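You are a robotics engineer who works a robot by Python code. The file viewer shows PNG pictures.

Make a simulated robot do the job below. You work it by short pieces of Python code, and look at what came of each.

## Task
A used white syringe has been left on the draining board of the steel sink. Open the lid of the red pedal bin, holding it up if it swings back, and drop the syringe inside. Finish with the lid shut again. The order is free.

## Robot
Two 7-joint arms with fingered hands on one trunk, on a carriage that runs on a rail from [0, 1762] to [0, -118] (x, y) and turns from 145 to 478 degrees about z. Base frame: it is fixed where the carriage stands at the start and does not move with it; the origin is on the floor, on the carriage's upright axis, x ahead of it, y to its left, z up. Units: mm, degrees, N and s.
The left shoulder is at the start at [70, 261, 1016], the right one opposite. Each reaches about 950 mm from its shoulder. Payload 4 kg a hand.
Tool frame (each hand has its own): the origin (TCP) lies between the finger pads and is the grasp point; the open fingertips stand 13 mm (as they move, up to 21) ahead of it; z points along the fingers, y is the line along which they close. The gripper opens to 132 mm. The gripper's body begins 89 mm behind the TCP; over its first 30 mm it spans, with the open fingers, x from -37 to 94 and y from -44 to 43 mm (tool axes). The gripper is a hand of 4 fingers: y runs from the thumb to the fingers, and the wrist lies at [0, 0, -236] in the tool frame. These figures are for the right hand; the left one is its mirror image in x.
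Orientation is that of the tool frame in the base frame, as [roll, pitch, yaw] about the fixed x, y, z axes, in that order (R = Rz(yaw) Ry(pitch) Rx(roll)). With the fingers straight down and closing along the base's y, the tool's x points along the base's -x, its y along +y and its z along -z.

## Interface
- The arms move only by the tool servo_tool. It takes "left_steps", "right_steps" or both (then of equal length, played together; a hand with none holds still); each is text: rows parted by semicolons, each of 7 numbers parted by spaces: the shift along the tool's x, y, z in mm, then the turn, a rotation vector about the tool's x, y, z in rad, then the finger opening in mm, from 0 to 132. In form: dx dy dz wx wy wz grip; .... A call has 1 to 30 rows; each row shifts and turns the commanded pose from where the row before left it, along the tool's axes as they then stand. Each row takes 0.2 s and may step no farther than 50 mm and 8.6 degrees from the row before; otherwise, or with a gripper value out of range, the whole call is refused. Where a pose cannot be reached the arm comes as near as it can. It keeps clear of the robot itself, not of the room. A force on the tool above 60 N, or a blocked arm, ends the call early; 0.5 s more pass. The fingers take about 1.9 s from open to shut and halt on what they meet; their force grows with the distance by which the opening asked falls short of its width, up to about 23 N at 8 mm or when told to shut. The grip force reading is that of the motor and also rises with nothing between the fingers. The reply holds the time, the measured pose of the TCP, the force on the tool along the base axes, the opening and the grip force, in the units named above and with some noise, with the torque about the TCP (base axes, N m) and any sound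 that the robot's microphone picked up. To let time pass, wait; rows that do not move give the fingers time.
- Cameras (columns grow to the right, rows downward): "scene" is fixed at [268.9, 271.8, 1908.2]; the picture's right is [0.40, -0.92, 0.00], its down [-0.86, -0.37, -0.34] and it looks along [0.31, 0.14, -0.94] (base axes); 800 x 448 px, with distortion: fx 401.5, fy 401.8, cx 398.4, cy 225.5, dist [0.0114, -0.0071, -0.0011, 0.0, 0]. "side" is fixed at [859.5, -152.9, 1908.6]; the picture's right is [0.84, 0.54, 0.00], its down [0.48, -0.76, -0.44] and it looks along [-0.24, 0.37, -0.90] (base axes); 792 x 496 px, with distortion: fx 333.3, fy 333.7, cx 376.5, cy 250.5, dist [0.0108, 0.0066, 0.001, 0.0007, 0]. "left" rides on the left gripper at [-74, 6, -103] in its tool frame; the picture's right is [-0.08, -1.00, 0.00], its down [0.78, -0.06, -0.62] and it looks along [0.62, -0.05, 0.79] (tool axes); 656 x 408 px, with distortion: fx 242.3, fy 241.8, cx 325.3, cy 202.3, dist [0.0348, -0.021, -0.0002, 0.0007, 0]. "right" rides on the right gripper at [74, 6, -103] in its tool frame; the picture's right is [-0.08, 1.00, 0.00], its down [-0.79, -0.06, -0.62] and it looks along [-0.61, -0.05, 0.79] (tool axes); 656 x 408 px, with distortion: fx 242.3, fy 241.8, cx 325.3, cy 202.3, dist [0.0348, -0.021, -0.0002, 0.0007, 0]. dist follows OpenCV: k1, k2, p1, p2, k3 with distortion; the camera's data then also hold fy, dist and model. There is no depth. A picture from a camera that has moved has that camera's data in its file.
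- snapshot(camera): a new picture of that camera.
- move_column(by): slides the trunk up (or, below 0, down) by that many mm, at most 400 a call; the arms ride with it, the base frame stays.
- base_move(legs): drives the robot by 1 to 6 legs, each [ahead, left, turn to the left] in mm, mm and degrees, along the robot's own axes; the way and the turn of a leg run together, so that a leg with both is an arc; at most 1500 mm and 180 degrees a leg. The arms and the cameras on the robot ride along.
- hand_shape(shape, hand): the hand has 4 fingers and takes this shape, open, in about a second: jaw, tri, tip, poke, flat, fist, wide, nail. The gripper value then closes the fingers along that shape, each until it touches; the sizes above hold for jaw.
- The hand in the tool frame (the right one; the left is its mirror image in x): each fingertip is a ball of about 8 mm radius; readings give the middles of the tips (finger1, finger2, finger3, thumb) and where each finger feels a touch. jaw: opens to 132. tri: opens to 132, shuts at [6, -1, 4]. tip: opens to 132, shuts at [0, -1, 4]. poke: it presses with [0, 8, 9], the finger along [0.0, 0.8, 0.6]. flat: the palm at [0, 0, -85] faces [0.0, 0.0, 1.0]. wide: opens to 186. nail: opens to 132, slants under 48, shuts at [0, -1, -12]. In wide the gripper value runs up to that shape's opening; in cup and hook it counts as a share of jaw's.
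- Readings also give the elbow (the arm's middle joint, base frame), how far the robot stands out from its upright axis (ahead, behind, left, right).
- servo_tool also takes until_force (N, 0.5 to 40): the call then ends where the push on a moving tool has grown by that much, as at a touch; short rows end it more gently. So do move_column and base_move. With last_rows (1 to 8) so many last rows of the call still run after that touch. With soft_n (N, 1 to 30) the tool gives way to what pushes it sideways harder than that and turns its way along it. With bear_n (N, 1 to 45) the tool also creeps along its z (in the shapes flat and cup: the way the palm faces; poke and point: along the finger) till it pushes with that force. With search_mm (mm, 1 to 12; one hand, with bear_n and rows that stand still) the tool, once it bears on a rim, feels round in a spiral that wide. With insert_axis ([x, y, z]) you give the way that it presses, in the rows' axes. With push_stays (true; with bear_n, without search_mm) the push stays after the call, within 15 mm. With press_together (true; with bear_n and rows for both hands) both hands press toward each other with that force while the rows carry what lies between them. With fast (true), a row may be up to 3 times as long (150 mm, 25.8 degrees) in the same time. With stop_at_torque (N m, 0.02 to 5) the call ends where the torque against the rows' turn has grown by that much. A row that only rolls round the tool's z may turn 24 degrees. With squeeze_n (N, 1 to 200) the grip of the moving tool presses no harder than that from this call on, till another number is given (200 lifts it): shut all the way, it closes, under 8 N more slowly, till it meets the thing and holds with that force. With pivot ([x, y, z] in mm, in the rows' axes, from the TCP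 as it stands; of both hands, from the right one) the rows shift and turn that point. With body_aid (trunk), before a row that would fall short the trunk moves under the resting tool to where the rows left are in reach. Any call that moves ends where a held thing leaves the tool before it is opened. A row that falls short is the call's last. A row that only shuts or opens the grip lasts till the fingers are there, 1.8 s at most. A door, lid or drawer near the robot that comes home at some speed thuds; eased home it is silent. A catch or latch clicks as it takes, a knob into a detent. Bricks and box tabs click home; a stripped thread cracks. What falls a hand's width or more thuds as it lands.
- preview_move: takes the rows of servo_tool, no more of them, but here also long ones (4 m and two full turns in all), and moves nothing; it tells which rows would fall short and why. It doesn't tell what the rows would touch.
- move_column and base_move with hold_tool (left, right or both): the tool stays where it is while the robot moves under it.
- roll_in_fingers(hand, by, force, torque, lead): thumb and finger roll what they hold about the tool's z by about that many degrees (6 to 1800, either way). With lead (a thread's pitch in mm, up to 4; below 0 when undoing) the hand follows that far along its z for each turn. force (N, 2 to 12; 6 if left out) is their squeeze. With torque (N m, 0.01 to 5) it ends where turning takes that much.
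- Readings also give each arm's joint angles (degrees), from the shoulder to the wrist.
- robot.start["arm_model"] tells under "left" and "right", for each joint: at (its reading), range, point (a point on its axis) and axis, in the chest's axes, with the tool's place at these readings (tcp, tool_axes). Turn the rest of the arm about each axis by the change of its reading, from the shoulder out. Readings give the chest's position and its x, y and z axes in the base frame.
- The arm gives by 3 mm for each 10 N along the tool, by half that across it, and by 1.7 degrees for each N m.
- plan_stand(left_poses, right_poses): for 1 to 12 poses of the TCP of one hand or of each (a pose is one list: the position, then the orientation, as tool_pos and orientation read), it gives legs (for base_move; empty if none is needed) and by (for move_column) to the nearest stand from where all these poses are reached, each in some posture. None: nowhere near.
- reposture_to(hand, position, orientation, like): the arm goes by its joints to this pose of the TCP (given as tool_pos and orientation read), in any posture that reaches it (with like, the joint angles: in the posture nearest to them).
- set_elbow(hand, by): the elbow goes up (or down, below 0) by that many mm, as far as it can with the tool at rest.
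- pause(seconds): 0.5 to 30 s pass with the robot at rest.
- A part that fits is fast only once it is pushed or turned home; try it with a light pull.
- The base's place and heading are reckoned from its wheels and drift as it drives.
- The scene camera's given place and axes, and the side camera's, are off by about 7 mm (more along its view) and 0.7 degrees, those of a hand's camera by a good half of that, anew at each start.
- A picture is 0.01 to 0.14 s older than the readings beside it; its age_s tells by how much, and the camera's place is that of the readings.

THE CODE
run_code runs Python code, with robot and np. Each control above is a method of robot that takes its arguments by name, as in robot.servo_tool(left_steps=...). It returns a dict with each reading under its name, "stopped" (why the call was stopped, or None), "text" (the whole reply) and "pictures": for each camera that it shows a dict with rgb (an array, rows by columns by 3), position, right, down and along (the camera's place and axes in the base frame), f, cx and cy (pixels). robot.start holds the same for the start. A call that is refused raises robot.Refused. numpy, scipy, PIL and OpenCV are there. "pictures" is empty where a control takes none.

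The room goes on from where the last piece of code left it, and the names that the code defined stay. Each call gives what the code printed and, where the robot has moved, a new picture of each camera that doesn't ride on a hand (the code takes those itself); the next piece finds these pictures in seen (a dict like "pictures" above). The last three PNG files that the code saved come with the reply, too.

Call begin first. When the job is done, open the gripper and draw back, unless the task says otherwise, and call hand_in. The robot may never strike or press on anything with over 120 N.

Request:
begin()

```text
The code runs in /workdir/runs/start0.
time: 0.0
left_tool_pos: [646.7, 180.2, 1165.6]
left_orientation: [180.0, 0.2, 180.0]
left_ft_force: [-1.2, 0.2, -0.5]
left_moment: [0.0, 0.01, 0.01]
left_grip_width: 131.8
left_gripper_force: 0.0
left_shape: jaw
left_fingertips: [[-22.5, 74.1, 5.2], [-0.1, 74.7, 5.7], [22.7, 73.8, 4.5], [0.2, -76.1, 3.2]]
left_joint angles: [130.0, 6.0, -132.6, 21.2, -42.4, 115.2, -79.3]
left_elbow: [369.5, 275.1, 1237.9]
right_tool_pos: [608.5, -280.8, 1165.6]
right_orientation: [-179.9, 0.1, -180.0]
right_ft_force: [0.5, 0.6, 0.0]
right_moment: [0.03, 0.01, -0.01]
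right_grip_width: 132.2
right_gripper_force: 0.1
right_shape: jaw
right_fingertips: [[23.3, 73.9, 4.9], [-0.1, 74.3, 5.2], [-23.4, 74.6, 5.1], [-0.4, -75.1, 3.8]]
right_joint angles: [132.8, 26.8, -99.9, 63.9, 121.1, -115.2, -49.2]
right_elbow: [327.1, -400.3, 1245.1]
trunk travel left (down, up): [-493.0, 447.0]
robot x, y, heading: [-2.4, 2.0, -0.0]
stands out: [746.0, 219.0, 1972.0, 478.0]
chest position: [-0.5, -0.1, 1015.5]
chest axes: [[1.0, 0.0, 0.0], [0.0, 1.0, 0.0], [0.0, 0.0, 1.0]]
at 0 s; pictures: scene, side
```

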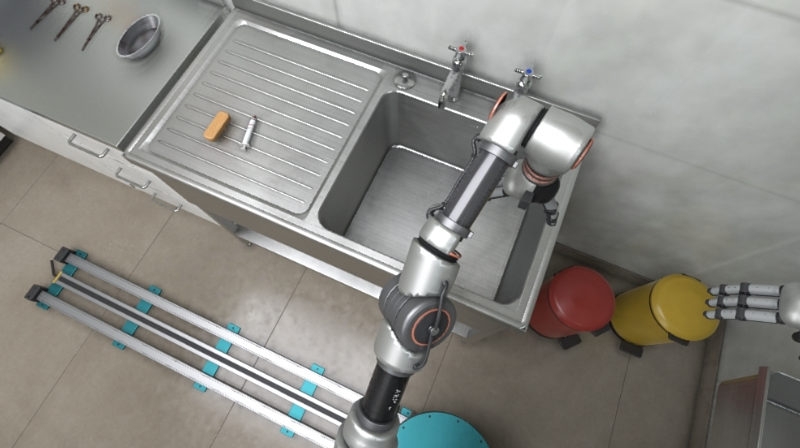

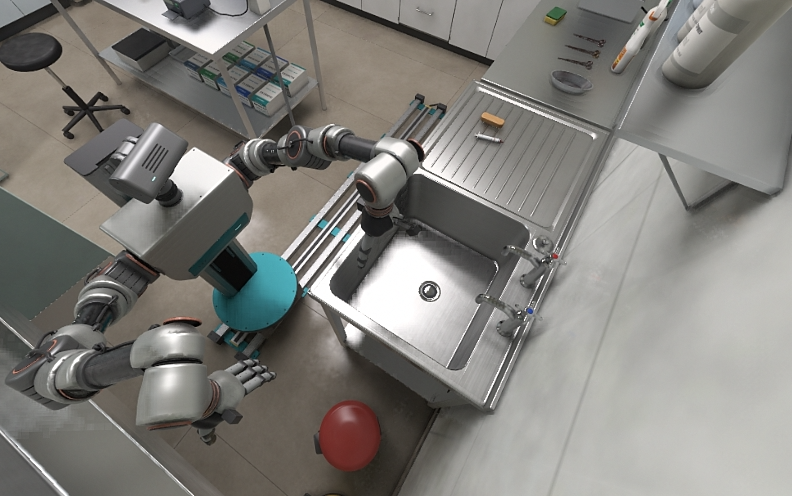

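```python
import numpy as np, cv2, json
from PIL import Image
s=robot.start
print(s.keys())
print(s['text'] if 'text' in s else '')
print(json.dumps(s['arm_model'],default=lambda o: np.array(o).tolist()))
for k,v in s['pictures'].items():
    print(k,{a:(b if a!='rgb' else b.shape) for a,b in v.items()})
def save(p,name,box=None,z=2):
    im=Image.fromarray(np.array(p['rgb']).astype(np.uint8))
    if box: im=im.crop(box)
    im=im.resize((int(im.width*z),int(im.height*z)),Image.LANCZOS); im.save(name)
save(s['pictures']['scene'],'a.png',(480,200,800,448),4)
save(s['pictures']['side'],'b.png',(240,330,480,496),5)
save(s['pictures']['scene'],'c.png',(180,70,320,190),7)
```

```text
dict_keys(['stopped', 'text', 'time', 'left_tool_pos', 'left_orientation', 'left_ft_force', 'left_moment', 'left_grip_width', 'left_gripper_force', 'left_shape', 'left_fingertips', 'left_joint angles', 'left_elbow', 'right_tool_pos', 'right_orientation', 'right_ft_force', 'right_moment', 'right_grip_width', 'right_gripper_force', 'right_shape', 'right_fingertips', 'right_joint angles', 'right_elbow', 'trunk travel left (down, up)', 'robot x, y, heading', 'stands out', 'chest position', 'chest axes', 'pictures', 'arm_model'])
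time: 0.0
left_tool_pos: [646.7, 180.2, 1165.6]
left_orientation: [180.0, 0.2, 180.0]
left_ft_force: [-1.2, 0.2, -0.5]
left_moment: [0.0, 0.01, 0.01]
left_grip_width: 131.8
left_gripper_force: 0.0
left_shape: jaw
left_fingertips: [[-22.5, 74.1, 5.2], [-0.1, 74.7, 5.7], [22.7, 73.8, 4.5], [0.2, -76.1, 3.2]]
left_joint angles: [130.0, 6.0, -132.6, 21.2, -42.4, 115.2, -79.3]
left_elbow: [369.5, 275.1, 1237.9]
right_tool_pos: [608.5, -280.8, 1165.6]
right_orientation: [-179.9, 0.1, -180.0]
right_ft_force: [0.5, 0.6, 0.0]
right_moment: [0.03, 0.01, -0.01]
right_grip_width: 132.2
right_gripper_force: 0.1
right_shape: jaw
right_fingertips: [[23.3, 73.9, 4.9], [-0.1, 74.3, 5.2], [-23.4, 74.6, 5.1], [-0.4, -75.1, 3.8]]
right_joint angles: [132.8, 26.8, -99.9, 63.9, 121.1, -115.2, -49.2]
right_elbow: [327.1, -400.3, 1245.1]
trunk travel left (down, up): [-493.0, 447.0]
robot x, y, heading: [-2.4, 2.0, -0.0]
stands out: [746.0, 219.0, 1972.0, 478.0]
chest position: [-0.5, -0.1, 1015.5]
chest axes: [[1.0, 0.0, 0.0], [0.0, 1.0, 0.0], [0.0, 0.0, 1.0]]
{"left": {"at": [130.0, 6.01, -132.57, 21.21, -42.36, 115.16, -79.29], "range": [[-66.0, 170.0], [-23.0, 147.0], [-147.0, 147.0], [2.0, 144.0], [-164.0, 164.0], [-115.0, 115.0], [-172.0, 172.0]], "point": [[70.0, 187.9, 0.0], [70.0, 261.0, 0.0], [155.2, 272.7, 71.5], [369.4, 277.1, 223.5], [457.6, 282.0, 289.5], [645.3, 180.7, 385.3], [645.4, 180.7, 330.3]], "axis": [[0.0, -1.0, 0.0], [-0.6427, 0.0, 0.7661], [-0.7619, -0.1047, -0.6392], [0.4191, 0.6727, -0.6097], [-0.8889, 0.1674, -0.4263], [0.1852, 0.9827, -0.0003], [-0.0012, 0.0005, 1.0]], "slides": [false, false, false, false, false, false, false], "tcp": [645.6, 180.6, 148.9], "tool_axes": [[-1.0, -0.0007, -0.0012], [-0.0007, 1.0, -0.0005], [0.0012, -0.0005, -1.0]]}, "right": {"at":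 [132.77, 26.79, -99.85, 63.87, 121.06, -115.16, -49.19], "range": [[-66.0, 170.0], [-23.0, 147.0], [-147.0, 147.0], [2.0, 144.0], [-164.0, 164.0], [-115.0, 115.0], [-172.0, 172.0]], "point": [[70.0, -187.9, 0.0], [70.0, -261.0, 0.0], [143.3, -311.4, 67.8], [328.0, -401.4, 231.4], [412.8, -363.8, 290.9], [609.1, -280.0, 386.4], [609.1, -280.0, 331.4]], "axis": [[0.0, -1.0, 0.0], [0.6791, 0.0, -0.734], [0.6552, -0.4508, 0.6062], [-0.6125, 0.1527, 0.7756], [0.6856, 0.5911, 0.425], [0.6531, -0.7573, -0.0003], [-0.0004, 0.0001, -1.0]], "slides": [false, false, false, false, false, false, false], "tcp": [609.0, -280.0, 150.0], "tool_axes": [[-1.0, 0.0006, 0.0004], [0.0006, 1.0, 0.0001], [-0.0004, 0.0001, -1.0]]}}
scene {'position': array([ 268.9,  271.8, 1908.2]), 'right': array([ 0.3972, -0.9178,  0.    ]), 'down': array([-0.8627, -0.3733, -0.3412]), 'along': array([ 0.3131,  0.1355, -0.94  ]), 'f': 401.5, 'cx': 398.4, 'cy': 225.5, 'fy': 401.8, 'dist': array([ 0.0114, -0.0071, -0.0011,  0.    ,  0.    ]), 'model': 'radial', 'age_s': 0.098, 'rgb': (448, 800, 3)}
right {'position': array([ 535.5, -274.3, 1270.1]), 'right': array([ 7.75e-02,  9.97e-01, -5.00e-04]), 'down': array([ 0.7852, -0.0607,  0.6163]), 'along': array([ 0.6145, -0.0482, -0.7875]), 'f': 242.3, 'cx': 325.3, 'cy': 202.3, 'fy': 241.8, 'dist': array([ 0.0348, -0.021 , -0.0002,  0.0007,  0.    ]), 'model': 'radial', 'age_s': 0.101, 'rgb': (408, 656, 3)}
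left {'position': array([ 719.7,  186.7, 1267.3]), 'right': array([ 0.0771, -0.997 , -0.0014]), 'down': array([-0.7854, -0.0616,  0.6159]), 'along': array([-0.6141, -0.0464, -0.7878]), 'f': 242.3, 'cx': 325.3, 'cy': 202.3, 'fy': 241.8, 'dist': array([ 0.0348, -0.021 , -0.0002,  0.0007,  0.    ]), 'model': 'radial', 'age_s': 0.113, 'rgb': (408, 656, 3)}
side {'position': array([ 859.5, -152.9, 1908.6]), 'right': array([0.8424, 0.5388, 0.    ]), 'down': array([ 0.4832, -0.7554, -0.4427]), 'along': array([-0.2385,  0.3729, -0.8967]), 'f': 333.3, 'cx': 376.5, 'cy': 250.5, 'fy': 333.7, 'dist': array([0.0108, 0.0066, 0.001 , 0.0007, 0.    ]), 'model': 'radial', 'age_s': 0.116, 'rgb': (496, 792, 3)}
at 0 s; pictures: a.png, b.png, c.png
```

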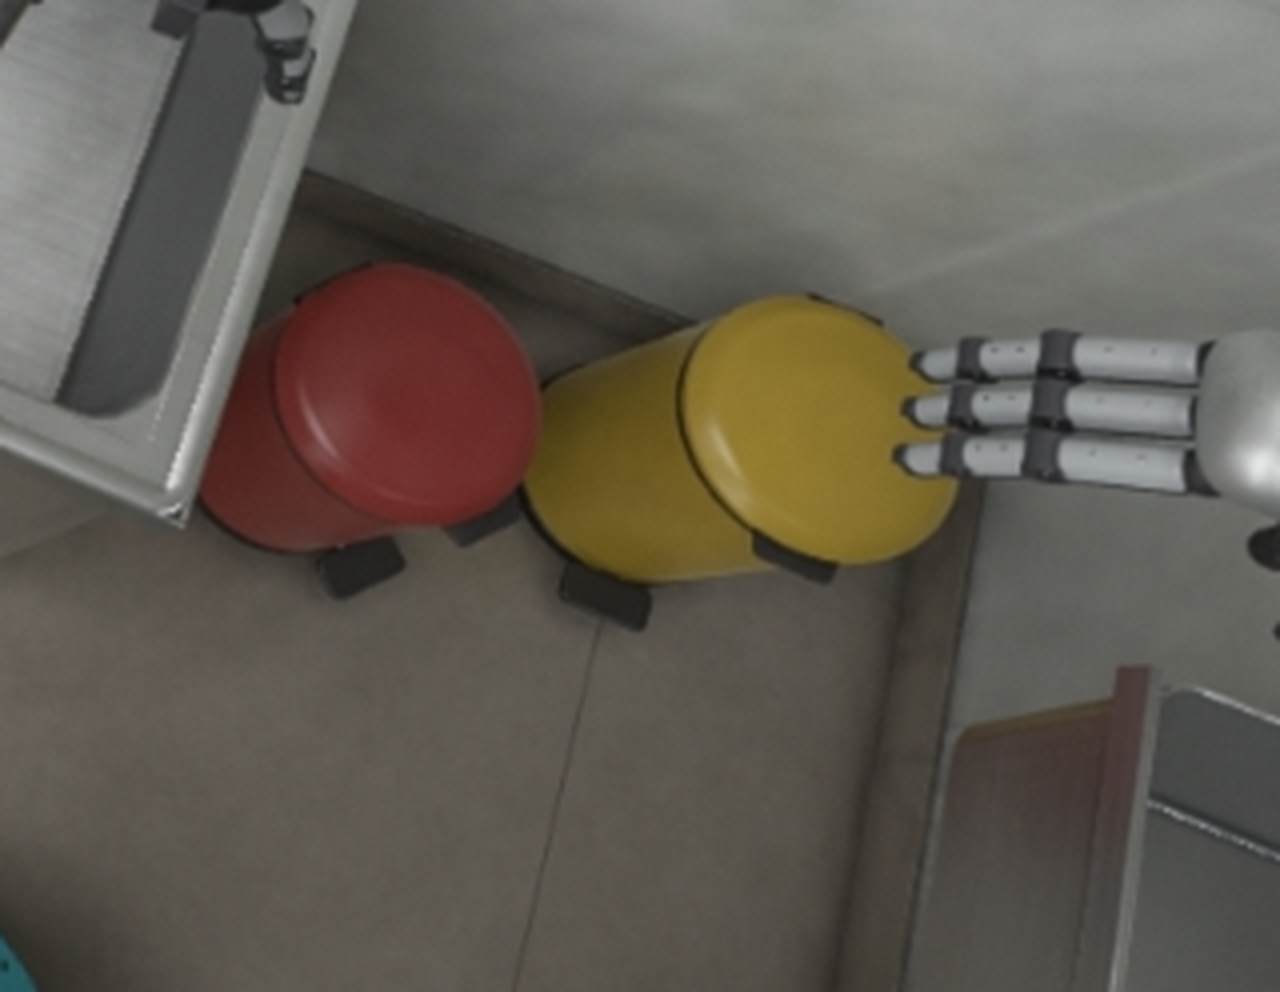

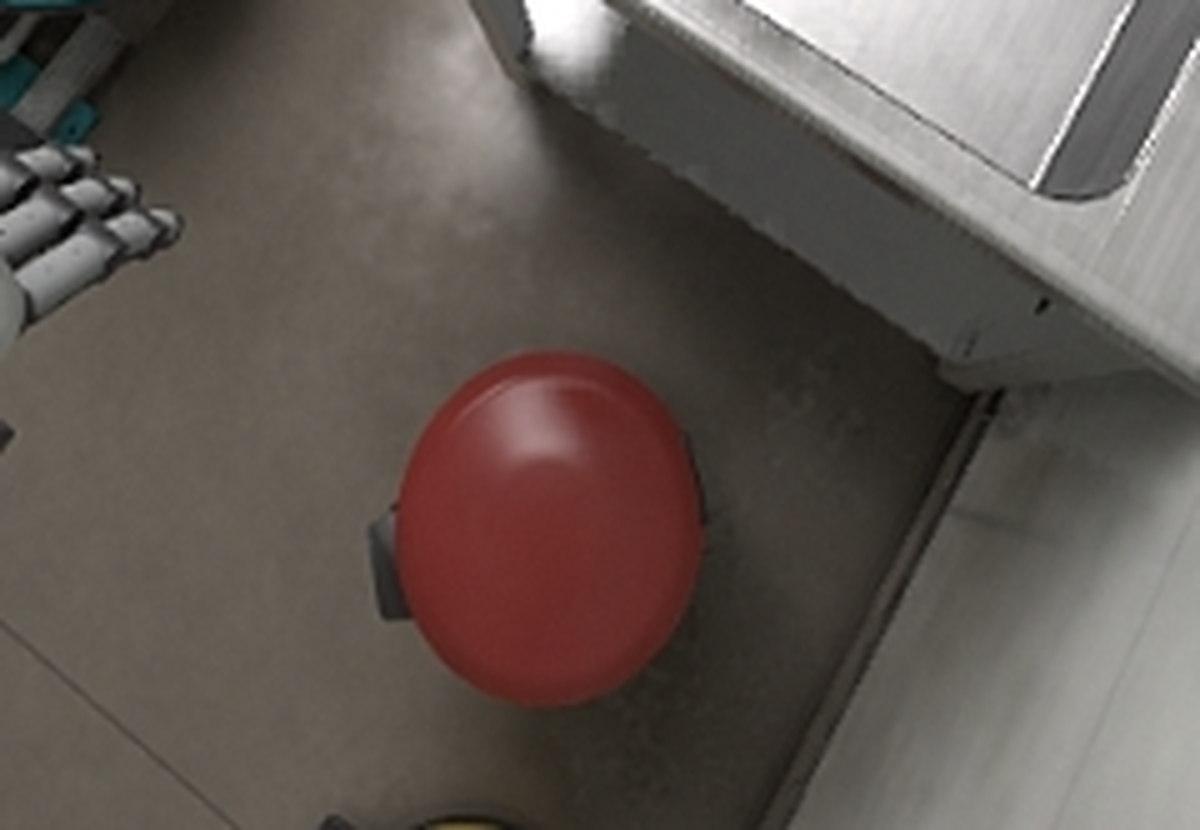

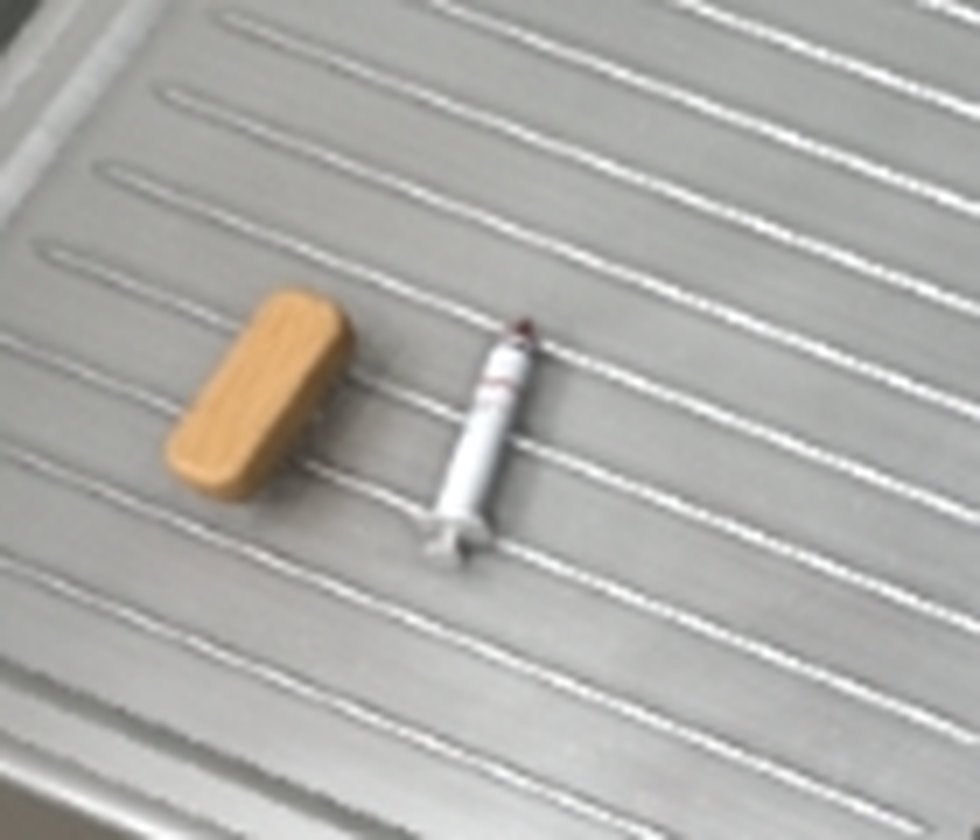

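```python
from scipy.spatial.transform import Rotation as Rot
def ray(p,u,v):
    K=np.array([[p['f'],0,p['cx']],[0,p['fy'],p['cy']],[0,0,1]])
    x,y=cv2.undistortPoints(np.array([[[u,v]]],float),K,np.array(p['dist'],float))[0,0]
    d=x*p['right']+y*p['down']+p['along']; return np.array(p['position'],float),d/np.linalg.norm(d)
def tri(*obs):
    A=np.zeros((3,3));b=np.zeros(3);rs=[]
    for p,u,v in obs:
        o,d=ray(p,u,v);M=np.eye(3)-np.outer(d,d);A+=M;b+=M@o;rs.append((o,M))
    X=np.linalg.solve(A,b)
    return X.round(1),[round(np.linalg.norm(M@(X-o)),1) for o,M in rs]
def onz(p,u,v,z):
    o,d=ray(p,u,v);return (o+d*(z-o[2])/d[2]).round(1)
def proj(p,X):
    X=np.atleast_2d(np.array(X,float))-p['position']
    c=np.stack([X@p['right'],X@p['down'],X@p['along']],1)
    K=np.array([[p['f'],0,p['cx']],[0,p['fy'],p['cy']],[0,0,1]])
    return cv2.projectPoints(c,np.zeros(3),np.zeros(3),K,np.array(p['dist'],float))[0][:,0]
sc=s['pictures']['scene'];sd=s['pictures']['side']
print('syr tip',tri((sc,180+523/7,70+328/7),(sd,502,141)))
print('syr flange',tri((sc,180+455/7,70+528/7),(sd,478,135.5)))
print('brush',tri((sc,180+258/7,70+385/7),(sd,492,118)))
print('lid ctr',tri((sc,480+408/4,200+395/4),(sd,240+551/5,330+540/5)))
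print('tab',tri((sc,480+462/4,200+545/4),(sd,240+370/5,330+525/5)))
print('sink corner',tri((sc,480+183/4,200+525/4),(sd,309,291)))
save(s['pictures']['right'],'a.png',None,2)
save(s['pictures']['left'],'b.png',None,2)
save(s['pictures']['side'],'c.png',(440,70,620,200),6)
```

```text
syr tip (array([750.3, 943.8, 902.2]), [np.float64(3.2), np.float64(3.2)])
syr flange (array([656.4, 922.3, 899.5]), [np.float64(3.4), np.float64(3.4)])
brush (array([ 670. , 1009.6,  929. ]), [np.float64(2.1), np.float64(2.1)])
lid ctr (array([ 808.3, -284.2,  312.3]), [np.float64(4.3), np.float64(4.3)])
tab (array([ 678.5, -352.3,  350. ]), [np.float64(4.8), np.float64(4.8)])
sink corner (array([481.3,  26.6, 892.8]), [np.float64(5.8), np.float64(5.8)])
at 0 s; pictures: a.png, b.png, c.png
```

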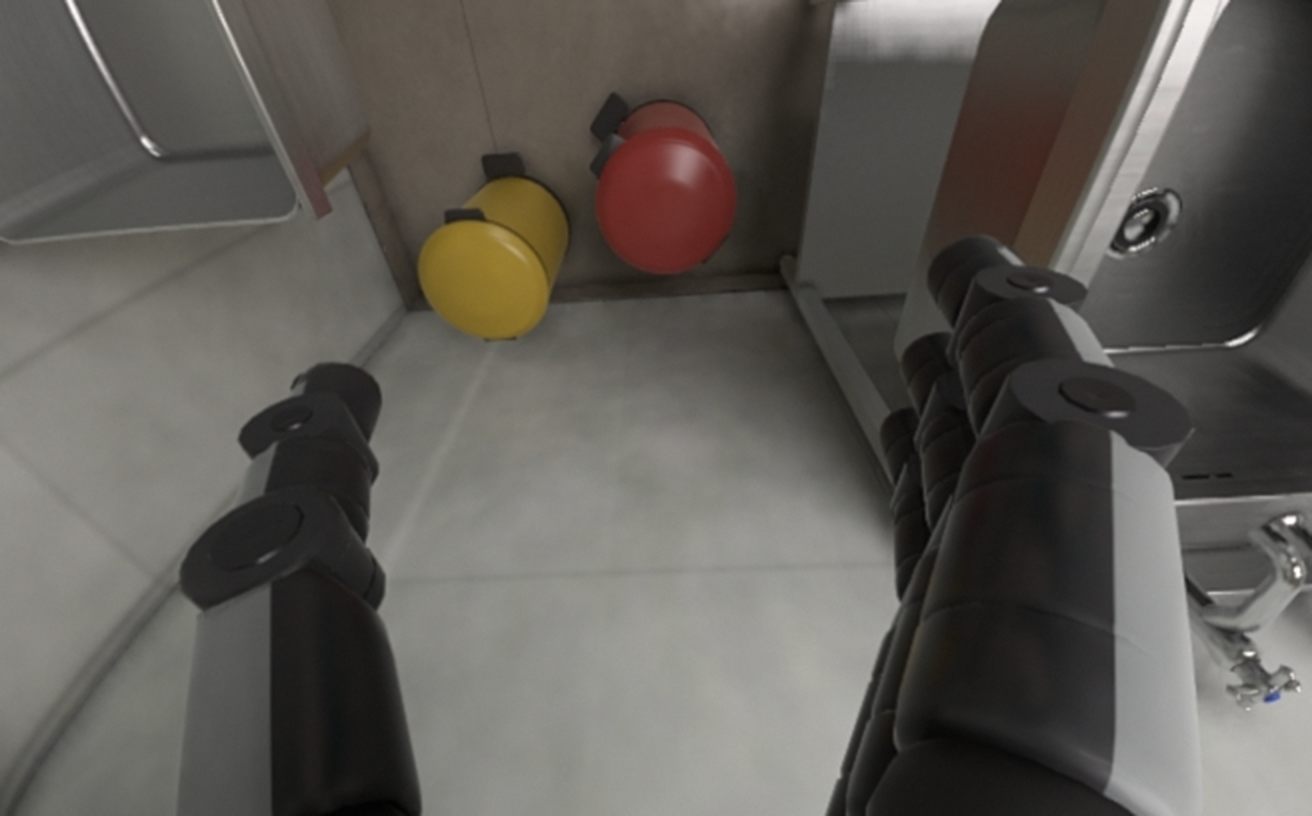

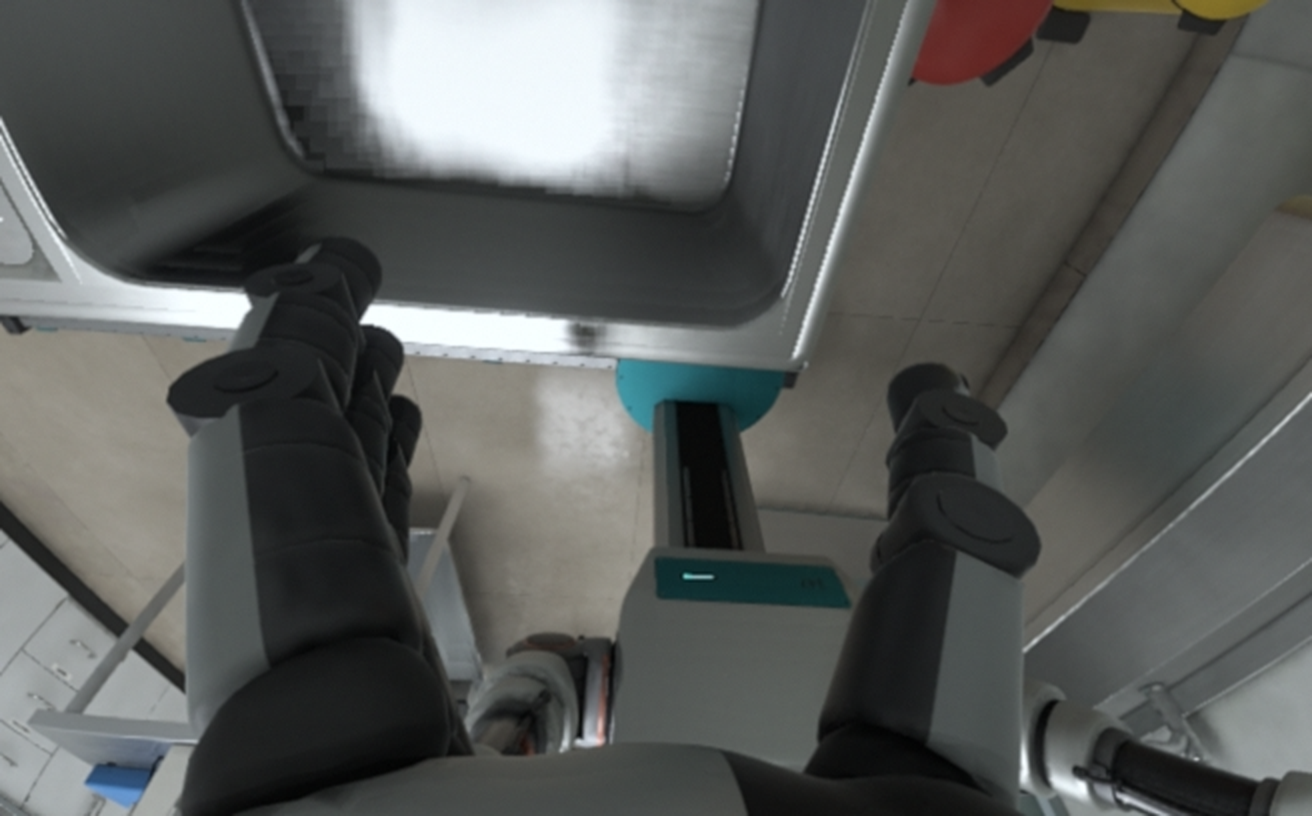

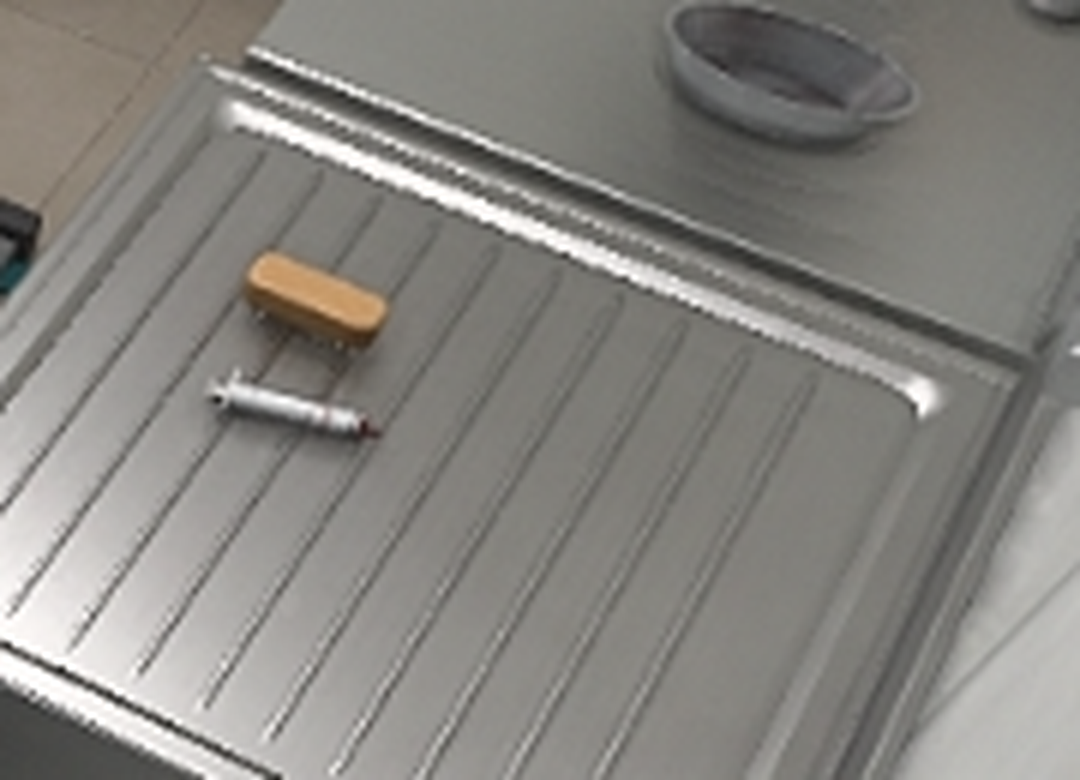

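```python
rt=s['pictures']['right'];lf=s['pictures']['left']
print('tab c1',tri((sc,480+462/4,200+545/4),(sd,240+370/5,330+525/5),(rt,591/2,167/2)))
print('tab c2',tri((sc,480+519/4,200+518/4),(sd,240+379/5,330+618/5),(rt,599/2,178/2)))
save(rt,'a.png',(270,30,390,150),8)
for z in (300,330,360):
    print(z,[onz(sc,480+u/4,200+v/4,z) for u,v in [(275,380),(390,263),(540,410),(430,527)]])
    print(z,[onz(rt,u/2,v/2,z) for u,v in [(597,200),(665,127),(736,200),(667,273)]])
print('floor corner',onz(rt,408/2,308/2,0),onz(rt,780/2,280/2,0))
print('yellow',tri((sc,480+820/4,200+425/4),(rt,484/2,280/2)))
print('right sink corner',tri((sc,480+1145/4,200+668/4),(rt,318/2,218/2)))
print('ylw tab',tri((sc,480+755/4,200+555/4),(rt,481/2,209/2)))
print('pedal',tri((sc,480+360/4,200+568/4),(rt,609/2,116/2)))
print('rs side',[onz(sd,u,v,870) for u,v in [(0,188),(100,245),(0,310),(190,490),(0,420)]])
save(sd,'b.png',(0,0,400,496),2.5)
```

```text
tab c1 (array([ 692.6, -364.8,  358.6]), [np.float64(20.6), np.float64(20.2), np.float64(38.7)])
tab c2 (array([ 727. , -387.4,  371.7]), [np.float64(12.0), np.float64(5.1), np.float64(12.8)])
300 [array([ 771.9, -166.5,  300. ]), array([ 935. , -240.9,  300. ]), array([ 847.4, -415.8,  300. ]), array([ 693.3, -344. ,  300. ])]
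300 [array([ 791.1, -397.1,  300. ]), array([ 680.6, -261.1,  300. ]), array([ 811.8, -133.7,  300. ]), array([ 946. , -272.4,  300. ])]
330 [array([ 762.5, -158.3,  330. ]), array([ 922.6, -231.3,  330. ]), array([ 836.6, -403. ,  330. ]), array([ 685.4, -332.5,  330. ])]
330 [array([ 783.2, -393.3,  330. ]), array([ 676.2, -261.5,  330. ]), array([ 803.3, -138. ,  330. ]), array([ 933.3, -272.5,  330. ])]
360 [array([ 753.1, -150.2,  360. ]), array([ 910.1, -221.8,  360. ]), array([ 825.8, -390.2,  360. ]), array([ 677.5, -321.1,  360. ])]
360 [array([ 775.3, -389.5,  360. ]), array([ 671.7, -261.9,  360. ]), array([ 794.7, -142.4,  360. ]), array([ 920.6, -272.5,  360. ])]
floor corner [ 1122.6 -1016.9     0. ] [1118.1   37.6    0. ]
yellow (array([ 908.1, -630.2,  370.9]), [np.float64(4.3), np.float64(4.3)])
right sink corner (array([ 650.7, -582.7,  821.3]), [np.float64(0.4), np.float64(0.4)])
ylw tab (array([ 770.4, -596.4,  371.1]), [np.float64(1.8), np.float64(1.8)])
pedal (array([ 685.8, -377.7,   53.8]), [np.float64(1.8), np.float64(1.8)])
rs side [array([-745.3, -259.5,  870. ]), array([-238., -220.,  870.]), array([-299.4, -530.1,  870. ]), array([ 548.5, -547. ,  870. ]), array([  -3.6, -703.6,  870. ])]
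at 0 s; pictures: a.png, b.png
```

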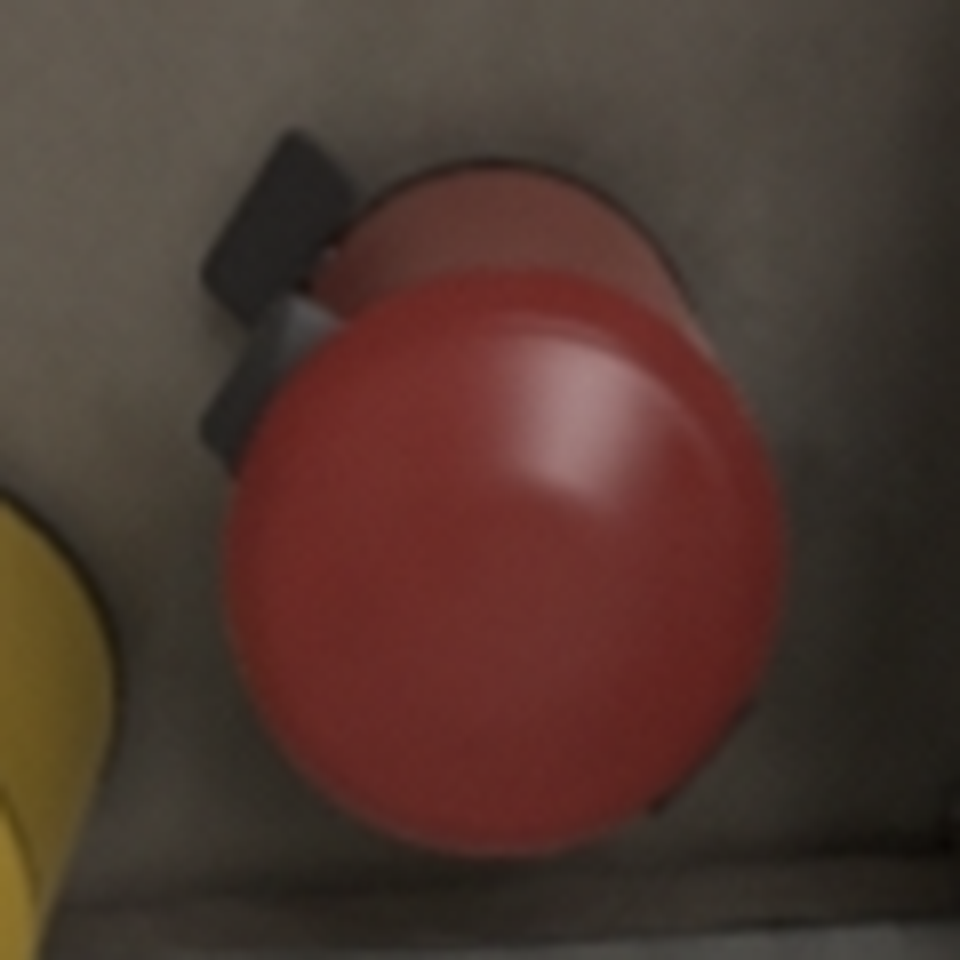

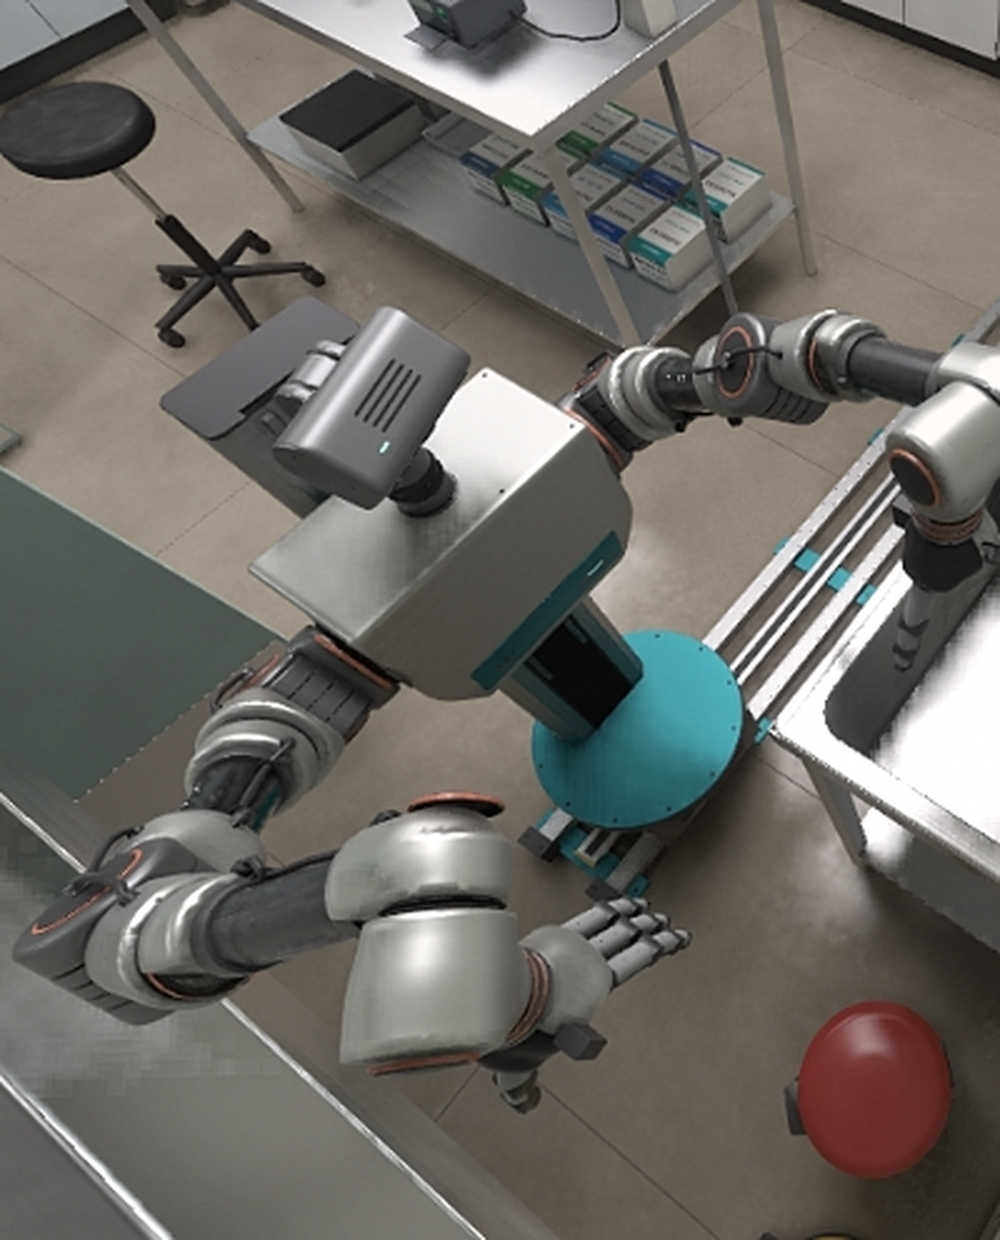

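```python
AM=s['arm_model']
def fk(hand,q):
    m=AM[hand];R=np.eye(3);t=np.zeros(3);pts=[]
    for i in range(7):
        p=np.array(m['point'][i]);a=np.array(m['axis'][i]);a=a/np.linalg.norm(a)
        pts.append(R@p+t)
        Ri=Rot.from_rotvec(a*np.radians(q[i]-m['at'][i])).as_matrix()
        t=R@(p-Ri@p)+t;R=R@Ri
    tcp=R@np.array(m['tcp'])+t
    Rt=R@np.array(m['tool_axes']).T
    return tcp,Rt,np.array(pts)
for h in('left','right'):
    tcp,Rt,pts=fk(h,[0]*7);print(h,tcp.round(),Rt.round(2),pts.round(),sep='\n')
print('mat',tri((sd,112,256),(lf,757/2,508/2)))
print(onz(sd,112,256,0),onz(sd,30,320,0),onz(lf,757/2,508/2,0),onz(lf,880/2,517/2,0))
print('table corner',onz(sd,214,54,900),onz(sd,325,110,0))
print('shelf',[ (z,onz(sd,617,135,z)) for z in (1300,1400,1500)],onz(sd,690,208,1200))
print('trough edge',onz(sd,0,318,821),onz(sd,192,495,821),onz(sd,30,320,821))
print('taps',tri((sc,462,49),(sd,555,257)),tri((sc,529,72),(sd,530,311)),tri((sc,442,103),(sd,507,248)))
```

```text
left
[  70.  326. -939.]
[[-0.  1. -0.]
 [ 1.  0. -0.]
 [-0. -0. -1.]]
[[  70.  188.    0.]
 [  70.  261.    0.]
 [  70.  261. -112.]
 [ 101.  261. -373.]
 [  70.  261. -478.]
 [  70.  326. -703.]
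 [  70.  326. -758.]]
right
[  70. -326. -939.]
[[-0.  1.  0.]
 [ 1.  0.  0.]
 [ 0.  0. -1.]]
[[  70. -188.    0.]
 [  70. -261.    0.]
 [  70. -261. -112.]
 [ 101. -261. -373.]
 [  70. -261. -478.]
 [  70. -326. -703.]
 [  70. -326. -758.]]
mat (array([-819.9, -311.8,   72.9]), [np.float64(103.7), np.float64(103.7)])
[-1029.4  -286.7     0. ] [-1076.1  -793.4     0. ] [-755.6 -349.     0. ] [-768.1 -849.1    0. ]
table corner [-611.6  723.7  900. ] [-676.7 1478.9   -0. ]
shelf [(1300, array([1020.7,  678.4, 1300. ])), (1400, array([ 994.2,  541.8, 1400. ])), (1500, array([ 967.7,  405.2, 1500. ]))] [1264.2  662.1 1200. ]
trough edge [-328.5 -563.1  821. ] [ 546.4 -570.3  821. ] [-243.5 -517.9  821. ]
taps (array([1058.8,  434.5, 1081.7]), [np.float64(2.3), np.float64(2.3)]) (array([1056.3,  253.4, 1082.8]), [np.float64(2.9), np.float64(2.9)]) (array([ 944.2,  438.4, 1002.6]), [np.float64(6.0), np.float64(6.0)])
at 0 s; pictures: none, as the robot has not moved
```

```python
for h in (0,300,600,900):
    P=[onz(sd,u,v,h) for u,v in [(0,188),(112,256),(30,320)]]
    print(h,P,proj(lf,P).round())
save(lf,'a.png',(330,180,656,408),4)
save(sd,'b.png',(0,150,200,400),4)
```

```text
0 [array([-2089.6,  -348.9,     0. ]), array([-1029.4,  -286.7,     0. ]), array([-1076.1,  -793.4,     0. ])] [[354. 332.]
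 [365. 274.]
 [421. 281.]]
300 [array([-1626.1,  -318.1,   300. ]), array([-732.5, -265.6,  300. ]), array([-771.9, -692.8,  300. ])] [[361. 342.]
 [375. 285.]
 [434. 292.]]
600 [array([-1162.5,  -287.3,   600. ]), array([-435.6, -244.6,  600. ]), array([-467.6, -592.1,  600. ])] [[373. 360.]
 [392. 304.]
 [456. 310.]]
900 [array([-699. , -256.5,  900. ]), array([-138.7, -223.6,  900. ]), array([-163.4, -491.4,  900. ])] [[395. 392.]
 [426. 341.]
 [499. 347.]]
at 0 s; pictures: a.png, b.png
```

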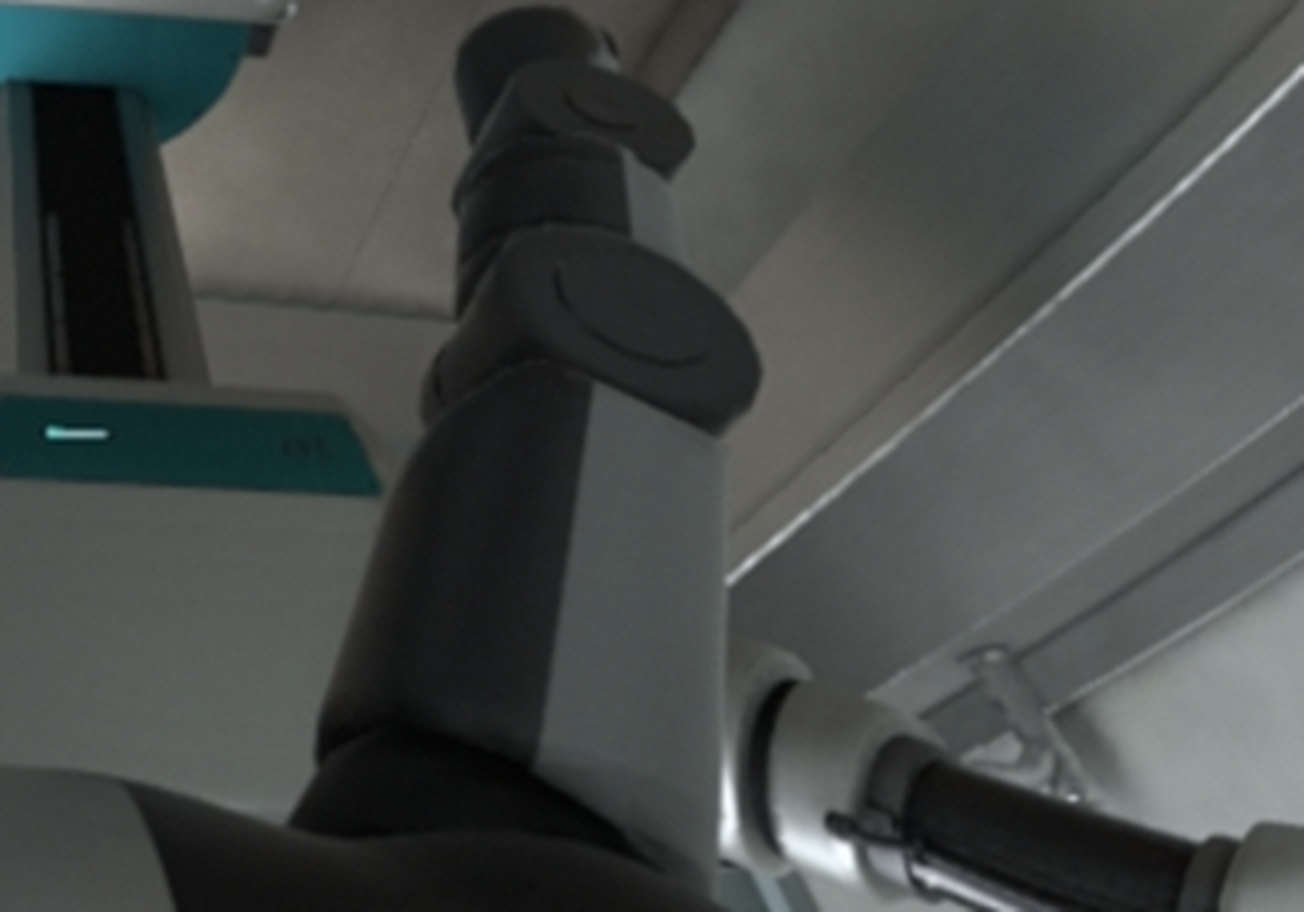

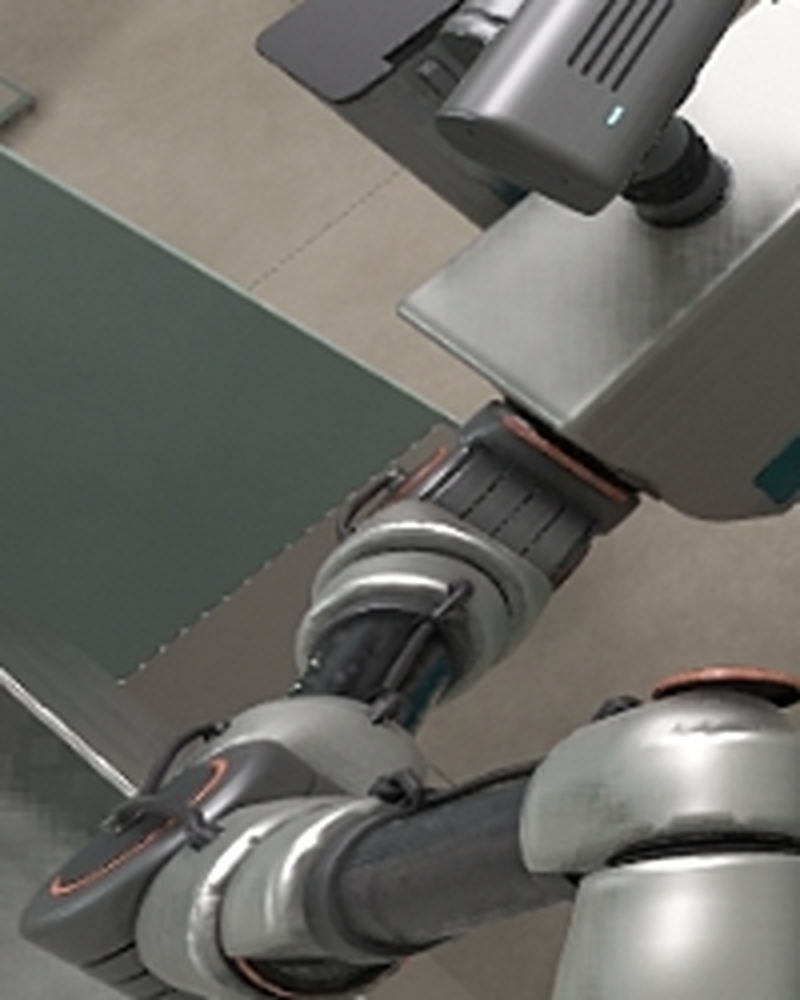

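```python
import time
from scipy.optimize import least_squares
def Rz(a): return Rot.from_euler('z',a,degrees=True).as_matrix()
def frame(z,yh):
    z=np.array(z,float);z/=np.linalg.norm(z);y=np.array(yh,float);y=y-z*(y@z);y/=np.linalg.norm(y)
    return np.column_stack([np.cross(y,z),y,z])
def rodr(a,th):
    K=np.array([[0,-a[2],a[1]],[a[2],0,-a[0]],[-a[1],a[0],0]]);return np.eye(3)+np.sin(th)*K+(1-np.cos(th))*K@K
AX={h:[np.array(a)/np.linalg.norm(a) for a in AM[h]['axis']] for h in AM}
PT={h:np.array(AM[h]['point']) for h in AM}
def fk(hand,q):
    m=AM[hand];R=np.eye(3);t=np.zeros(3);pts=[];axs=[]
    for i in range(7):
        p=PT[hand][i];a=AX[hand][i]
        pts.append(R@p+t);axs.append(R@a)
        Ri=rodr(a,np.radians(q[i]-m['at'][i]))
        t=R@(p-Ri@p)+t;R=R@Ri
    return R@np.array(m['tcp'])+t,R@np.array(m['tool_axes']).T,np.array(pts),np.array(axs)
def spheres(hand,q,stand):
    y0,hd,zc=stand;B=Rz(hd);o=np.array([0,y0,zc])
    tcp,R,p,a=fk(hand,q);S=[]
    w5=p[5]-a[5]*((p[5]-p[4])@a[5])
    for t in np.linspace(0,1,6):S.append([*(p[1]+(p[3]-p[1])*t),62])
    S.append([*p[3],75])
    for t in np.linspace(0,1,6):S.append([*(p[3]+(w5-p[3])*t),55])
    S.append([*p[5],62]);S.append([*p[6],50])
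    sg=1 if hand=='right' else -1
    S.append([*(tcp+R@[0,0,-130]),48]);S.append([*(tcp+R@[74*sg,6,-103]),25])
    S=np.array(S);S[:,:3]=S[:,:3]@B.T+o
    return S
def dbox(P,lo,hi):
    d=np.maximum(np.maximum(np.array(lo)-P,P-np.array(hi)),0);return np.linalg.norm(d,axis=1)
def dcyl(P,c,r,h):
    a=np.maximum(np.linalg.norm(P[:,:2]-c,axis=1)-r,0);b=np.maximum(P[:,2]-h,0);return np.hypot(a,b)
def clear(S):
    P=S[:,:3];r=S[:,3]
    return dict(sink=(dbox(P,[481,26,0],[1125,3000,905])-r).min(),taps=(dbox(P,[920,200,0],[1125,500,1110])-r).min(),
      trough=(dbox(P,[-1500,-1100,450],[655,-565,850])-r).min(),wall=(1115-P[:,0]-r).min(),
      ylw=(dcyl(P,[908,-630],135,400)-r).min(),red=(dcyl(P,[797,-272],130,375)-r).min())
def ik(hand,pos,R,stand,q0,w=0.02):
    y0,hd,zc=stand;B=Rz(hd);o=np.array([0,y0,zc])
    pc=B.T@(np.array(pos)-o);Rc=B.T@R
    rg=np.array(AM[hand]['range']);q0=np.clip(q0,rg[:,0]+2.1,rg[:,1]-2.1)
    def f(q):
        t,Rq,_,_=fk(hand,q)
        return np.r_[t-pc,200*Rot.from_matrix(Rc.T@Rq).as_rotvec(),w*(q-q0)]
    r=least_squares(f,q0,bounds=(rg[:,0]+2,rg[:,1]-2),max_nfev=60)
    return r.x,np.linalg.norm(r.fun[:6])
rng=np.random.default_rng(0)
def iks(hand,pos,R,stand,n=12):
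    rg=np.array(AM[hand]['range']);out=[]
    for i in range(n):
        q,e=ik(hand,pos,R,stand,rng.uniform(rg[:,0],rg[:,1]))
        if e<2:
            c=clear(spheres(hand,q,stand));mg=np.minimum(q-rg[:,0],rg[:,1]-q).min()
            out.append((q,c,mg))
    return out
def show(out,hand,stand,k=4):
    out=sorted(out,key=lambda o:-min(min(o[1]['sink'],o[1]['trough']),3*o[2]))
    for q,c,mg in out[:k]:
        print('  ',q.round(),'mg',round(mg),{a:round(b) for a,b in c.items() if a in('sink','trough','red')},'elb',spheres(hand,q,stand)[6,:3].round())
def dirv(yaw,pitch): 
    y,p=np.radians([yaw,pitch]);return np.array([np.cos(y)*np.cos(p),np.sin(y)*np.cos(p),-np.sin(p)])
t0=time.time()
for stand in [(-60,-20,620),(-100,-20,650),(-60,-35,620)]:
    print(stand)
    print(' R tab');show(iks('right',[700,-366,350],frame(dirv(15,10),[0,0,-1]),stand),'right',stand,3)
    print(' L drop');show(iks('left',[765,-295,410],frame(dirv(-35,25),[0.6,0.8,0]),stand),'left',stand,3)
print(time.time()-t0)
```

```text
(-60, -20, 620)
 R tab
   [  26.   -0.   -6.   77. -125.   36.  -52.] mg 23 {'sink': 377, 'trough': 89, 'red': 77} elb [ 157. -389.  298.]
   [  36.   20.  -36.   77. -123.   19.  -22.] mg 41 {'sink': 377, 'trough': 39, 'red': 77} elb [ 156. -513.  348.]
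   [  25.  -11.    7.   78. -130.   45.  -63.] mg 12 {'sink': 377, 'trough': 89, 'red': 77} elb [ 170. -326.  300.]
 L drop
   [ 35. -19. -15.  84. -11. -58.  93.] mg 4 {'sink': 93, 'trough': 286, 'red': 42} elb [325. -36. 352.]
   [  87.   23. -113.   89.   10.  -47. -170.] mg 2 {'sink': -75, 'trough': 290, 'red': 42} elb [528. 152. 590.]
   [ 72.  23. -91.  89.   9. -52. 170.] mg 2 {'sink': -75, 'trough': 290, 'red': 42} elb [512. 158. 510.]
(-100, -20, 650)
 R tab
   [ 23.  -0. -28.  90.  21. -30. 170.] mg 2 {'sink': 336, 'trough': 89, 'red': 77} elb [ 143. -412.  318.]
   [  40.   21.  -46.   77. -141.   15.    2.] mg 23 {'sink': 377, 'trough': -16, 'red': 77} elb [ 168. -558.  390.]
   [  47.   25.  -57.   81. -161.   16.   32.] mg 3 {'sink': 377, 'trough': -50, 'red': 77} elb [ 181. -586.  425.]
 L drop
   [  51.   22.  -45.   87. -162.   53.  -58.] mg 2 {'sink': -61, 'trough': 290, 'red': 42} elb [467. 134. 444.]
   [ 55.  24. -71.  92.   3. -53. 153.] mg 19 {'sink': -67, 'trough': 290, 'red': 42} elb [473. 141. 454.]
   [  79.   29.  -87.   86. -157.   47.  -22.] mg 7 {'sink': -75, 'trough': 290, 'red': 42} elb [522. 148. 586.]
(-60, -35, 620)
 R tab
   [  51.    6.  -72.   67.   -4.   -8. -125.] mg 29 {'sink': 364, 'trough': 21, 'red': 77} elb [ 144. -491.  390.]
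   [  52.    6.  -74.   65.  -12.   -6. -116.] mg 29 {'sink': 373, 'trough': 15, 'red': 77} elb [ 145. -494.  394.]
   [ 52.   6. -68.  56. -67.   4. -63.] mg 29 {'sink': 377, 'trough': 11, 'red': 77} elb [ 150. -495.  400.]
 L drop
   [ 32. -21.   8. 100. -14. -65.  77.] mg 2 {'sink': 136, 'trough': 283, 'red': 42} elb [ 305. -113.  340.]
   [ 32. -21.   8. 100. -14. -65.  77.] mg 2 {'sink': 136, 'trough': 283, 'red': 42} elb [ 305. -113.  340.]
   [ 34.  23. -35. 103.  -1. -66. 131.] mg 41 {'sink': -54, 'trough': 290, 'red': 42} elb [460.  93. 345.]
14.80924654006958
at 0 s; pictures: none, as the robot has not moved
```

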